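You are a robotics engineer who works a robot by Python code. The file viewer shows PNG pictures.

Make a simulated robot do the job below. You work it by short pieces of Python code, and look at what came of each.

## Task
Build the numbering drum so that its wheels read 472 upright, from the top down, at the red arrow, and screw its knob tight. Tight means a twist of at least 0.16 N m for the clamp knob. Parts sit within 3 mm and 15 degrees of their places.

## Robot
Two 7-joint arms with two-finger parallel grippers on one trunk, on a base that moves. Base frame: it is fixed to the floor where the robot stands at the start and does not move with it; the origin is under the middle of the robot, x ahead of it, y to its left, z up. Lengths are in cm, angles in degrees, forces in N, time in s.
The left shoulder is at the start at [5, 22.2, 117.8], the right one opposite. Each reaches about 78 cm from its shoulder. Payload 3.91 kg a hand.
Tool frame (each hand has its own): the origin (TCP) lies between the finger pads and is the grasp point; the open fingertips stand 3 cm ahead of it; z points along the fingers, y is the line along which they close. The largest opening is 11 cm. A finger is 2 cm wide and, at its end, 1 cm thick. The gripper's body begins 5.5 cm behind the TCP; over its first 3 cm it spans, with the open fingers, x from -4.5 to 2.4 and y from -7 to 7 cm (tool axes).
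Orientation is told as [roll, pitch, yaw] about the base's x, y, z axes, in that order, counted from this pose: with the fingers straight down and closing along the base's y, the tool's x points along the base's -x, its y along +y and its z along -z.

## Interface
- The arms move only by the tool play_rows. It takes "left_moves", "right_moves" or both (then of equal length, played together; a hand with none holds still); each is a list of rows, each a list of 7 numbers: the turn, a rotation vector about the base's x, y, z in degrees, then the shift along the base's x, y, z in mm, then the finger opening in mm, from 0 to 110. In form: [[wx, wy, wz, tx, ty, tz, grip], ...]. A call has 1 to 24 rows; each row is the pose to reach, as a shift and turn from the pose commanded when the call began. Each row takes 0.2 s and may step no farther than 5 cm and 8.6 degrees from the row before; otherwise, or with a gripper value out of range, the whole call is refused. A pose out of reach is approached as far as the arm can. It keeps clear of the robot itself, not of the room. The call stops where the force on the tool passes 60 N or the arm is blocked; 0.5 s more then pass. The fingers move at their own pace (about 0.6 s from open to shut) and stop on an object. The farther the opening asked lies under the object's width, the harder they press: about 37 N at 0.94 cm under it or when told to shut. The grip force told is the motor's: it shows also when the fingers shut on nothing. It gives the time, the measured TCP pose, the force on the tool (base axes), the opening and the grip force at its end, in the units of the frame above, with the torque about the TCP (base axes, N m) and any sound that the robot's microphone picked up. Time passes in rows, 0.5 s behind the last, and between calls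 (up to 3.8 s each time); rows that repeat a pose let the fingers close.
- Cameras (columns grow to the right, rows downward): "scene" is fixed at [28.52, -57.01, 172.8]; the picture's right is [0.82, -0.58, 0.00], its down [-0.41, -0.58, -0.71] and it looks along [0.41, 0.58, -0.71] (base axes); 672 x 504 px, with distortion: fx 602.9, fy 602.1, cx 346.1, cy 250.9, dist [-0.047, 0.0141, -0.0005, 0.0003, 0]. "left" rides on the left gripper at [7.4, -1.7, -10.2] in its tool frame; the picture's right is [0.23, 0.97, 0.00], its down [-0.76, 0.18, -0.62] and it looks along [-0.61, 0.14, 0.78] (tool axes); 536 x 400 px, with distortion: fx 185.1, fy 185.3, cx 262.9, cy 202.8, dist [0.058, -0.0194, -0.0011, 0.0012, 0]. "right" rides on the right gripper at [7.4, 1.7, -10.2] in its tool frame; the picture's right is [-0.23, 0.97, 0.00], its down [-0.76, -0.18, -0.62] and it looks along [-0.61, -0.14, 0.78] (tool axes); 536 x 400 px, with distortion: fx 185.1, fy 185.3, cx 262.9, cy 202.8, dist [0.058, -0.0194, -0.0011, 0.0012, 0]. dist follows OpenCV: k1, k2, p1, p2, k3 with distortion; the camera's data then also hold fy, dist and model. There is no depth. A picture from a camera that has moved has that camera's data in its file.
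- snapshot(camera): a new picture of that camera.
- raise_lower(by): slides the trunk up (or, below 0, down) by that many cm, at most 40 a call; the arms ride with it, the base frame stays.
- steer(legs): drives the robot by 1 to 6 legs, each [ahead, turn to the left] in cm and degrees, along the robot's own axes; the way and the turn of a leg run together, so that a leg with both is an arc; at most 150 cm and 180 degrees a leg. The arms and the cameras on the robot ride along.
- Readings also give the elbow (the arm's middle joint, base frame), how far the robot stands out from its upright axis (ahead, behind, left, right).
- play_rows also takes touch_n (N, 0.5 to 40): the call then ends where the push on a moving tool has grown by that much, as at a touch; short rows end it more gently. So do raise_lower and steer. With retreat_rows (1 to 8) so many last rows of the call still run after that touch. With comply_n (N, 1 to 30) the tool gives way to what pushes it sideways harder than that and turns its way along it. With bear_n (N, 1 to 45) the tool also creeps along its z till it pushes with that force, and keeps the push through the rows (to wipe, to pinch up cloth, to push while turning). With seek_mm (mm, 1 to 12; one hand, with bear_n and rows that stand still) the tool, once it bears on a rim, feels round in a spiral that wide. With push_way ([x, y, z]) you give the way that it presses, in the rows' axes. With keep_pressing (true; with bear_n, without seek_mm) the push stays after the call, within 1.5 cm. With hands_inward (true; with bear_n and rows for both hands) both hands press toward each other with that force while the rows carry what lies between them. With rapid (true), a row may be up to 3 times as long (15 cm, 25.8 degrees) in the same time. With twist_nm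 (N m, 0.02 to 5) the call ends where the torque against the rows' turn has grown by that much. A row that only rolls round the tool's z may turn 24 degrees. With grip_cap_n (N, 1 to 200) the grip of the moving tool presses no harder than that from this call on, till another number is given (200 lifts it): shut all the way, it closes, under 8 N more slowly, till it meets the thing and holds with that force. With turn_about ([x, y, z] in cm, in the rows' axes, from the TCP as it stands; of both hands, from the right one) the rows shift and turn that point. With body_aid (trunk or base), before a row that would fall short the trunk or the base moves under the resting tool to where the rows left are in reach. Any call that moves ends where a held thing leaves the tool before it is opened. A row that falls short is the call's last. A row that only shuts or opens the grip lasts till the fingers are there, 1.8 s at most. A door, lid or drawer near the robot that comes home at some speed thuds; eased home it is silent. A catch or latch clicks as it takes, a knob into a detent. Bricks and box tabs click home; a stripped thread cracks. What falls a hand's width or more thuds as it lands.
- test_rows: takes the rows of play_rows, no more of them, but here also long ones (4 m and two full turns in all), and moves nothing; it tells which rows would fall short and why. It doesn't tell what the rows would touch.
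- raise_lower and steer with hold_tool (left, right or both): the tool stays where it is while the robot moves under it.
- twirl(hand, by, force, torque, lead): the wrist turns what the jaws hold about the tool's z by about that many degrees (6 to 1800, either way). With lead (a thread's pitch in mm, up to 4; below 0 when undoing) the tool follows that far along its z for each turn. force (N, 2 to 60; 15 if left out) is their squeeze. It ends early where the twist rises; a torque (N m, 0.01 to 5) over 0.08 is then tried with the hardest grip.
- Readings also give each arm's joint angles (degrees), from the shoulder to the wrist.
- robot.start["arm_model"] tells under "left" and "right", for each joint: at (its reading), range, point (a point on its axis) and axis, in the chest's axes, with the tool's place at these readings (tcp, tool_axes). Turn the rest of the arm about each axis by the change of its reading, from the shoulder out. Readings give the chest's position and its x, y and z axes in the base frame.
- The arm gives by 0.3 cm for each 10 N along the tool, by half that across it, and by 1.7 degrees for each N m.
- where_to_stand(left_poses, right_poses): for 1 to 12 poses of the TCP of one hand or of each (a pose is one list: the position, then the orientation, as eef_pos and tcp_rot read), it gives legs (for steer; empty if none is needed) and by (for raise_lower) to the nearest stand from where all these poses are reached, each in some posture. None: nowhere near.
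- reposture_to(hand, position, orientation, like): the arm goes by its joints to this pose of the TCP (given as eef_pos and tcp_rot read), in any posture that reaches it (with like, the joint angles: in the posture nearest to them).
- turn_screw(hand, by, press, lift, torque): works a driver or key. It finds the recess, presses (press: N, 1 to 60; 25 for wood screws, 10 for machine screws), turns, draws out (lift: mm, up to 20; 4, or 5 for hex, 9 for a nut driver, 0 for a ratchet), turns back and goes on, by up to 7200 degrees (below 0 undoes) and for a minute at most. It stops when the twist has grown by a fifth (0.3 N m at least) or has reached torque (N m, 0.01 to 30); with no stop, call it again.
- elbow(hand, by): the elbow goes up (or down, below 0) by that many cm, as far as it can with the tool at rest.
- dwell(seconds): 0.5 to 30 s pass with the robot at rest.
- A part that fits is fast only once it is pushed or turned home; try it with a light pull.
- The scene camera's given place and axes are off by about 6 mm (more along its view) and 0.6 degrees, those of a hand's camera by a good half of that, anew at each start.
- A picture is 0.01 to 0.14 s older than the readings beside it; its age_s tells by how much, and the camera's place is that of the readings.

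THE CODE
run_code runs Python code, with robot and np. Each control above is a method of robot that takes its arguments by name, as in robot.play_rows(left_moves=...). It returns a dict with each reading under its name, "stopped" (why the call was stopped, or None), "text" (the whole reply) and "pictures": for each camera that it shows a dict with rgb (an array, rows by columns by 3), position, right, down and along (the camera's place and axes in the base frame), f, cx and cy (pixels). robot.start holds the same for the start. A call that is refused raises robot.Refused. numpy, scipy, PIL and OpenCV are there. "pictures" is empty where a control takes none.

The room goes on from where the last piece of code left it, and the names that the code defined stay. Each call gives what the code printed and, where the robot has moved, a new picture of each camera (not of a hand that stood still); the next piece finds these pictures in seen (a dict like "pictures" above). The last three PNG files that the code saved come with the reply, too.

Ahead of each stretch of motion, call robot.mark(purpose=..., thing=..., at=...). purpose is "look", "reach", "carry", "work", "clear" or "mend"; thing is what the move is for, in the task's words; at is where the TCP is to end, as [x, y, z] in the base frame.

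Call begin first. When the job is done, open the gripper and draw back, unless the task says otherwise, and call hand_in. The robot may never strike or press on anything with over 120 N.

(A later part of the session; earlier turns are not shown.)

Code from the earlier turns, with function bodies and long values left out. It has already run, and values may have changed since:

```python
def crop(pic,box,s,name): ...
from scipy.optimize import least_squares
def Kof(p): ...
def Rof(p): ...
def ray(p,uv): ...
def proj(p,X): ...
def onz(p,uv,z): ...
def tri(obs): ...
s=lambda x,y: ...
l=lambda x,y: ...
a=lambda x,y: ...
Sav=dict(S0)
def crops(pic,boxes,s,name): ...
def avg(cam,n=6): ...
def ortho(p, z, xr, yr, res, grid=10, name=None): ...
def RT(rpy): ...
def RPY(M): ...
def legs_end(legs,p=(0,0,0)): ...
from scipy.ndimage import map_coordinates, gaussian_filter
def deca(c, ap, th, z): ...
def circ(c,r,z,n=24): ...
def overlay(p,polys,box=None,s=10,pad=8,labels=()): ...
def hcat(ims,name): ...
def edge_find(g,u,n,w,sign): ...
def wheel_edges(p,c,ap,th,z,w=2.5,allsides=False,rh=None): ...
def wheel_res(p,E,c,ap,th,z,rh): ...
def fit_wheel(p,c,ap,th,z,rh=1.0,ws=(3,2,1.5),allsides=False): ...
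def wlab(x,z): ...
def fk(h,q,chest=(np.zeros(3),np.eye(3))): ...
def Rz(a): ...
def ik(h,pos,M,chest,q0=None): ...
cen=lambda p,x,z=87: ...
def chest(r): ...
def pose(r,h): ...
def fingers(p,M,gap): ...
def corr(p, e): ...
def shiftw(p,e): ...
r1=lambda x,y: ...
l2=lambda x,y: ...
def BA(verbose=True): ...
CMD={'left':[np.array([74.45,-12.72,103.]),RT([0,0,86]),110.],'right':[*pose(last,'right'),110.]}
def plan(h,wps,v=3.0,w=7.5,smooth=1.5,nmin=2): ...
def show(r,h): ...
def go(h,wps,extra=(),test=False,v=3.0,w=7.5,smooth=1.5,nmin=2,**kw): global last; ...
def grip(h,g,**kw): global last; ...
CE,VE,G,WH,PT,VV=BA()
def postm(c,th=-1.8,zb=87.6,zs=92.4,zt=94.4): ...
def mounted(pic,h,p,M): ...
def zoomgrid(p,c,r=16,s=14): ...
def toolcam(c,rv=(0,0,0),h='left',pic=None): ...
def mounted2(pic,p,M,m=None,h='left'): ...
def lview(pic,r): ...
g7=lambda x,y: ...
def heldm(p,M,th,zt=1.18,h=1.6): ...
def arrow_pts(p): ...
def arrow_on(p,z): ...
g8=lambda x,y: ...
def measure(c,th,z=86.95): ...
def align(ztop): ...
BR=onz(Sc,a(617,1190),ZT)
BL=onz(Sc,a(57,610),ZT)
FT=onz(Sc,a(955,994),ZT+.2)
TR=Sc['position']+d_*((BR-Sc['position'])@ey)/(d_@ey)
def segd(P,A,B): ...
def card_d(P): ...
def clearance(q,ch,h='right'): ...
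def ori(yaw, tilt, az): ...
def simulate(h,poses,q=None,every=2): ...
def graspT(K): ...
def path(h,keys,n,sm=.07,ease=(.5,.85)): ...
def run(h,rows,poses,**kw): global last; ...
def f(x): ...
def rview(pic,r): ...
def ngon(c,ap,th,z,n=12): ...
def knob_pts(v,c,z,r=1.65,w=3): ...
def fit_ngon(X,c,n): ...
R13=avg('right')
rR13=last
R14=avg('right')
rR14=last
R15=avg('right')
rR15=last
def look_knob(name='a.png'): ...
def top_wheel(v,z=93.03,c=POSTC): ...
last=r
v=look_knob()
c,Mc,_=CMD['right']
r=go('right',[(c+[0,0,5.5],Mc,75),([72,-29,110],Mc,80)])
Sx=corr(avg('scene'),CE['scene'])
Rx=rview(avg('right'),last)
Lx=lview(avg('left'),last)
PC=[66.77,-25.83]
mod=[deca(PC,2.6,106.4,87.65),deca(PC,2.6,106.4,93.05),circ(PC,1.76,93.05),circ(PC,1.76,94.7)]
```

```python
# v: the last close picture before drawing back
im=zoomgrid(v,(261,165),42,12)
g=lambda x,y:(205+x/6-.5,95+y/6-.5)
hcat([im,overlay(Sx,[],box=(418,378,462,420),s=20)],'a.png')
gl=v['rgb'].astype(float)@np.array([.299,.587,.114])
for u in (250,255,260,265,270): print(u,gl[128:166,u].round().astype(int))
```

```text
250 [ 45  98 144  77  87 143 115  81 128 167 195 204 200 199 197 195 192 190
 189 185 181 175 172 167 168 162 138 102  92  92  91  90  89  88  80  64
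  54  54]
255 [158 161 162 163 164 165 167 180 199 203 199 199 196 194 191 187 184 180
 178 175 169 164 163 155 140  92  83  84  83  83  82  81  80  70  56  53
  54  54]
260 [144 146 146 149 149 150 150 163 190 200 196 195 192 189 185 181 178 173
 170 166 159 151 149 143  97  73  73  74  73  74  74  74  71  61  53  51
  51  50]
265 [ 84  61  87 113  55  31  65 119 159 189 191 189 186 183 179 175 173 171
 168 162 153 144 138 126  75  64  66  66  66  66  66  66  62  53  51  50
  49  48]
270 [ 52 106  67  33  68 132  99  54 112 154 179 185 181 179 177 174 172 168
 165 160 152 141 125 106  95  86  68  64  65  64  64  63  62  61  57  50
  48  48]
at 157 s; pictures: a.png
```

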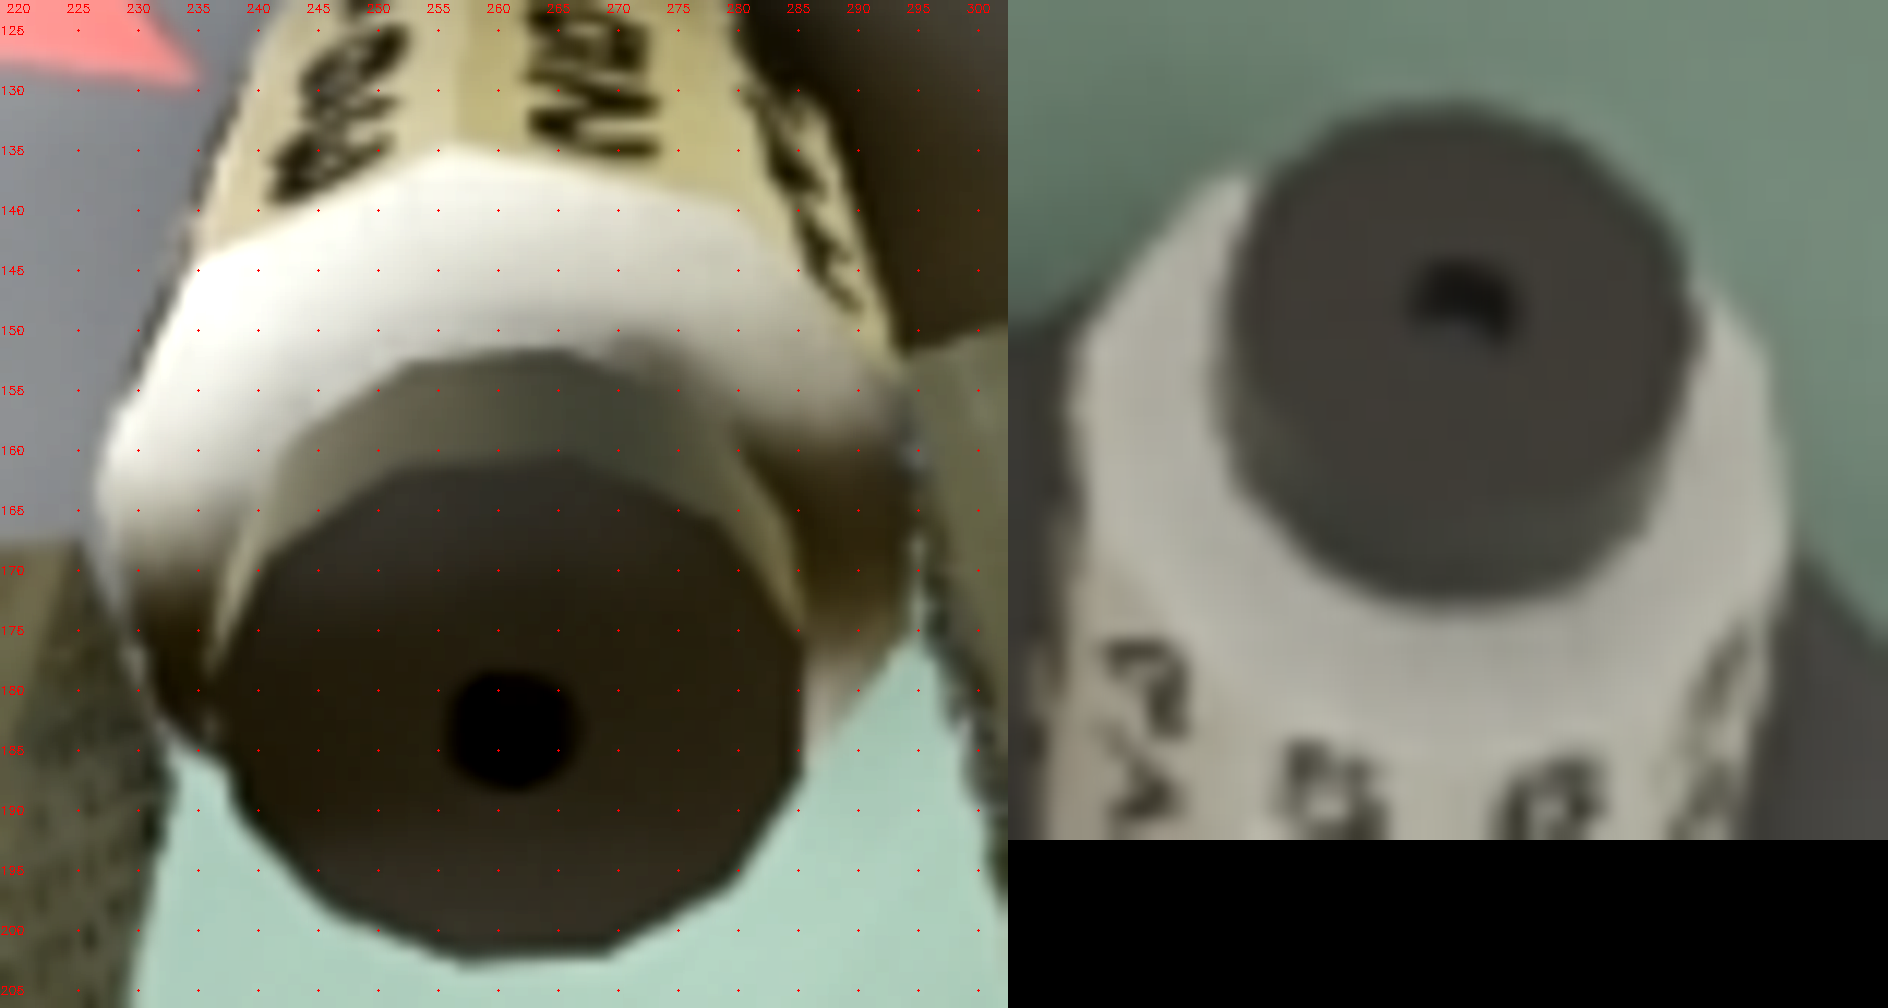

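```python
wv=np.array([(256.3,134.3),(280.3,139.7),(234.8,144.3),(226.2,163)])
kb=np.array([(252.8,152.9),(265.5,151.3),(241.8,160.3),(276.5,156)])
kt=np.array([(251.3,161.8),(266,160.2),(278.3,165.8),(240,169.8),(285.7,186.5),(280,196.3),(269.3,202.2),(257,203.1),(245.7,198.9),(238,190.3)])
def near(U,V): 
    D=U[:,None]-V[None];return D[np.arange(len(U)),np.linalg.norm(D,axis=2).argmin(1)].ravel()
def f(x):
    c=x[:2];return np.r_[near(wv,proj(v,deca(c,2.6,x[6],x[2]))),near(kb,proj(v,ngon(c,x[5],x[7],x[3]))),near(kt,proj(v,ngon(c,x[5],x[7],x[4]))),proj(v,[*c,x[4]])-[261.2,183.3],(x[5]-1.72)/.05]
best=min((least_squares(f,[66.85,-25.8,93.05,93.1,94.7,1.72,106.4,t]) for t in range(0,30,5)),key=lambda r:r.cost)
C=np.linalg.inv(best.jac.T@best.jac)*.3**2;x=best.x
print(x,best.cost,'gap',x[3]-x[2],'+-',np.sqrt(C[2,2]+C[3,3]-2*C[2,3]),'knob height',x[4]-x[3])
hcat([overlay(v,[deca(x,2.6,x[6],x[2]),ngon(x,x[5],x[7],x[3]),ngon(x,x[5],x[7],x[4])],s=900)],'a.png')
```

```text
[ 66.835 -25.71   92.989  93.583  94.958   1.716 106.258  33.338] 1.976091212331581 gap 0.5941019747388196 +- 0.04213735567857331 knob height 1.3750627842739505
at 157 s; pictures: a.png
```

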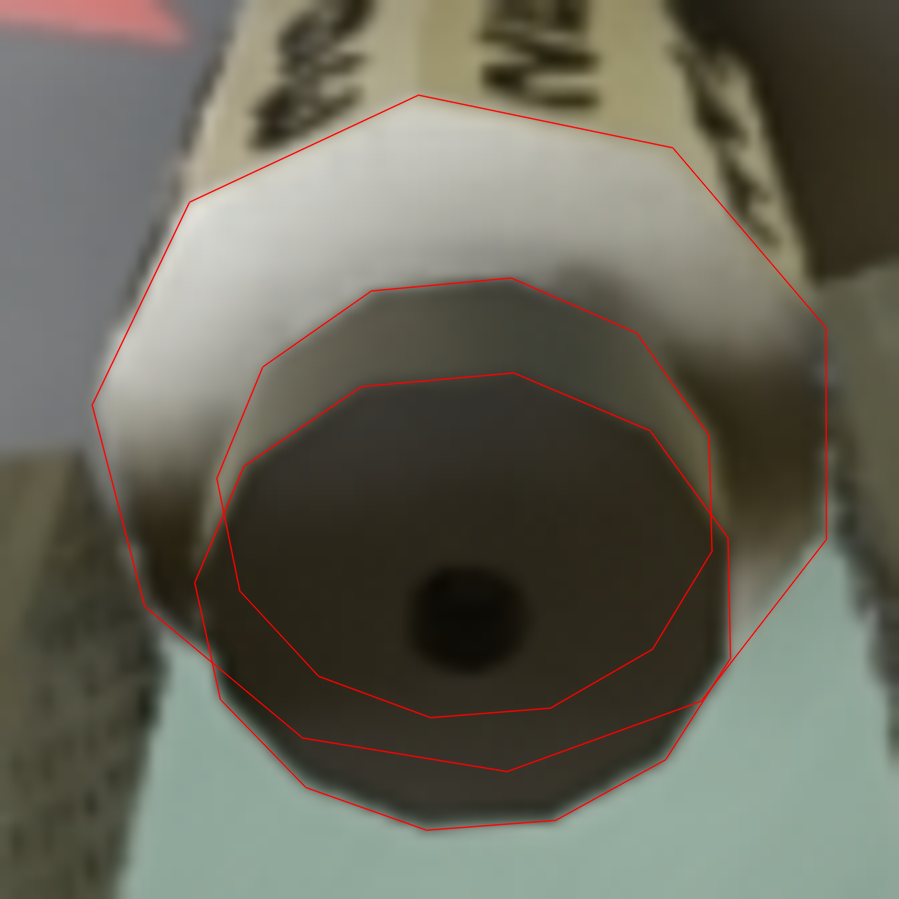

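```python
v14=rview(R14,rR14);v15=rview(R15,rR15)
hcat([zoomgrid(R15,(261,174),32,13),zoomgrid(R14,(261,174),32,13)],'a.png')
crops(Sav,[(358,172,398,215),(537,245,577,285)],18,'b.png')
def top_fit(view,x0,pts_only=None):
    # edges of the knob's top face, found by the colour gradient
    x=np.array(x0,float);rgb=view['rgb'].astype(float)
    for w in (2,1.2,1.2):
        V=ngon(x,1.72,x[3],x[2]);E=[]
        for k in range(12):
            for fr in (.25,.5,.75):
                ua,ub=proj(view,V[k-1]),proj(view,V[k]);e=(ub-ua)/np.linalg.norm(ub-ua);n=np.array([e[1],-e[0]]);u=ua+(ub-ua)*fr
                t=np.arange(-w,w+.01,.1);pts=u+t[:,None]*n
                pr=np.array([map_coordinates(rgb[...,c],[pts[:,1],pts[:,0]],order=3,prefilter=False) for c in range(3)]);d=np.linalg.norm(np.gradient(pr,t,axis=1),axis=0);i=d.argmax()
                if 0<i<len(t)-1 and d[i]>10: E.append((k,pts[i]))
        k=np.array([e[0] for e in E]);U=np.array([e[1] for e in E])
        def f(x):
            X=onz(view,U,x[2])[:,:2]-x[:2];a_=np.radians(x[3]+30*k);return X[:,0]*np.cos(a_)+X[:,1]*np.sin(a_)-1.72
        x=least_squares(f,x,loss='soft_l1',f_scale=.02).x
    return x,len(E)
print('on table',top_fit(rview(R13,rR13),[94.88,-31.97,86.95,52.8]),top_fit(v14,[94.75,-31.95,86.95,52.8]))
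print('held at 98.53',top_fit(v15,[66.69,-25.88,97.2,20]))
print('final',top_fit(v,[x[0],x[1],x[4],x[7]]))
```

```text
on table (array([ 95.01 , -31.875,  87.217,  52.419]), 23) (array([ 94.877, -31.826,  87.199,  52.229]), 28)
held at 98.53 (array([ 66.487, -25.902,  97.491,  20.699]), 26)
final (array([ 66.863, -25.745,  94.878,  31.946]), 34)
at 157 s; pictures: a.png, b.png
```

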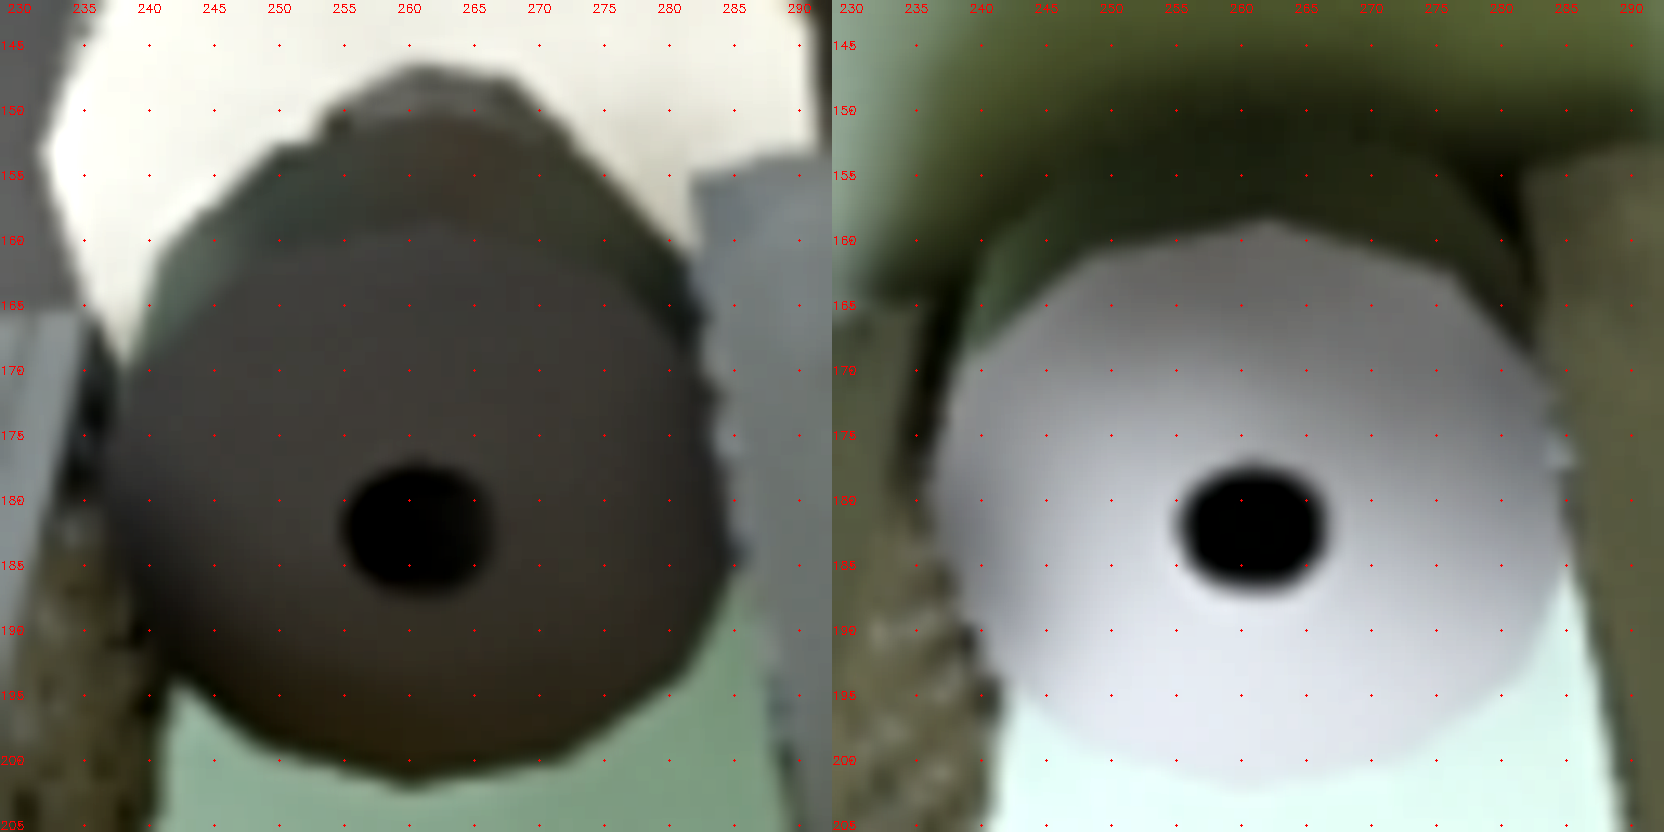

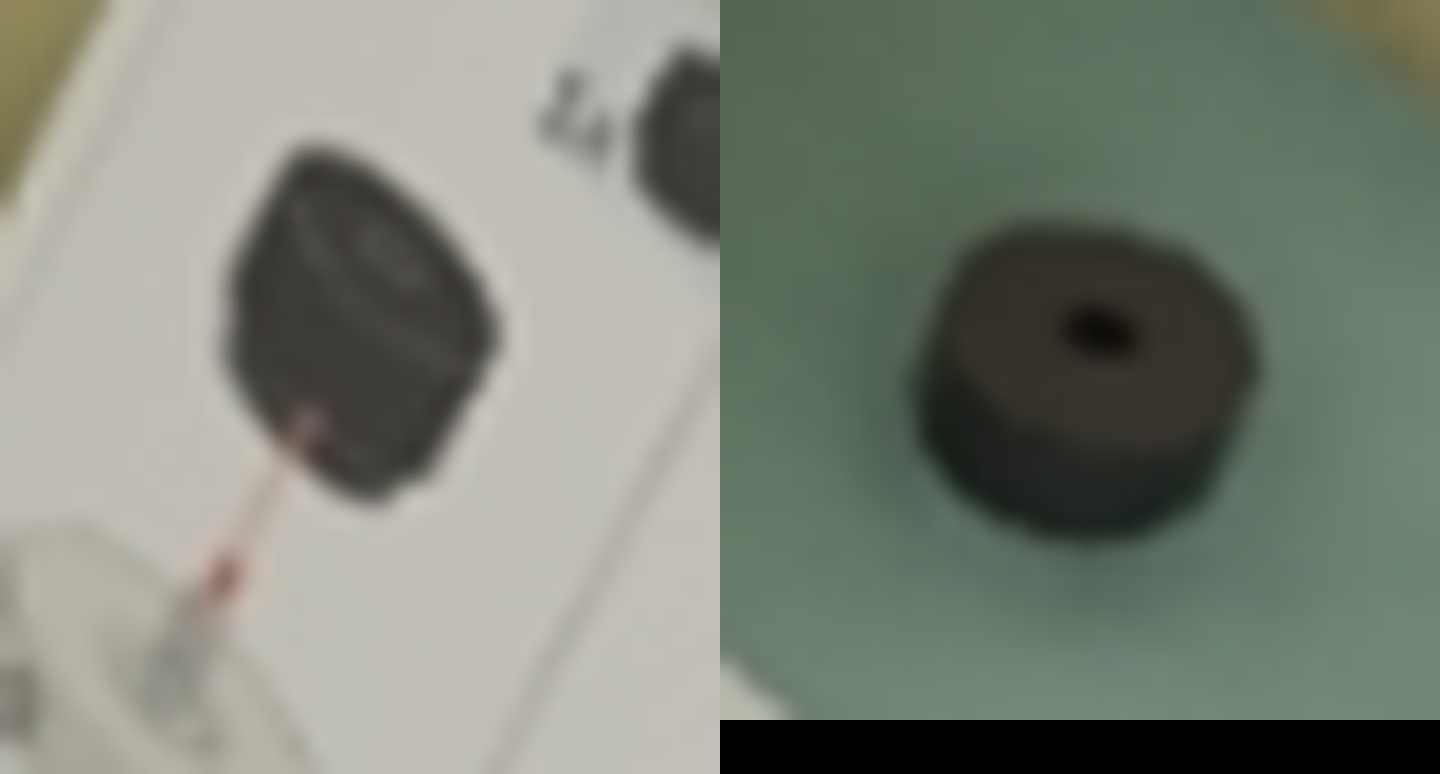

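Request:
hand_in()

```text
Handed in.
```

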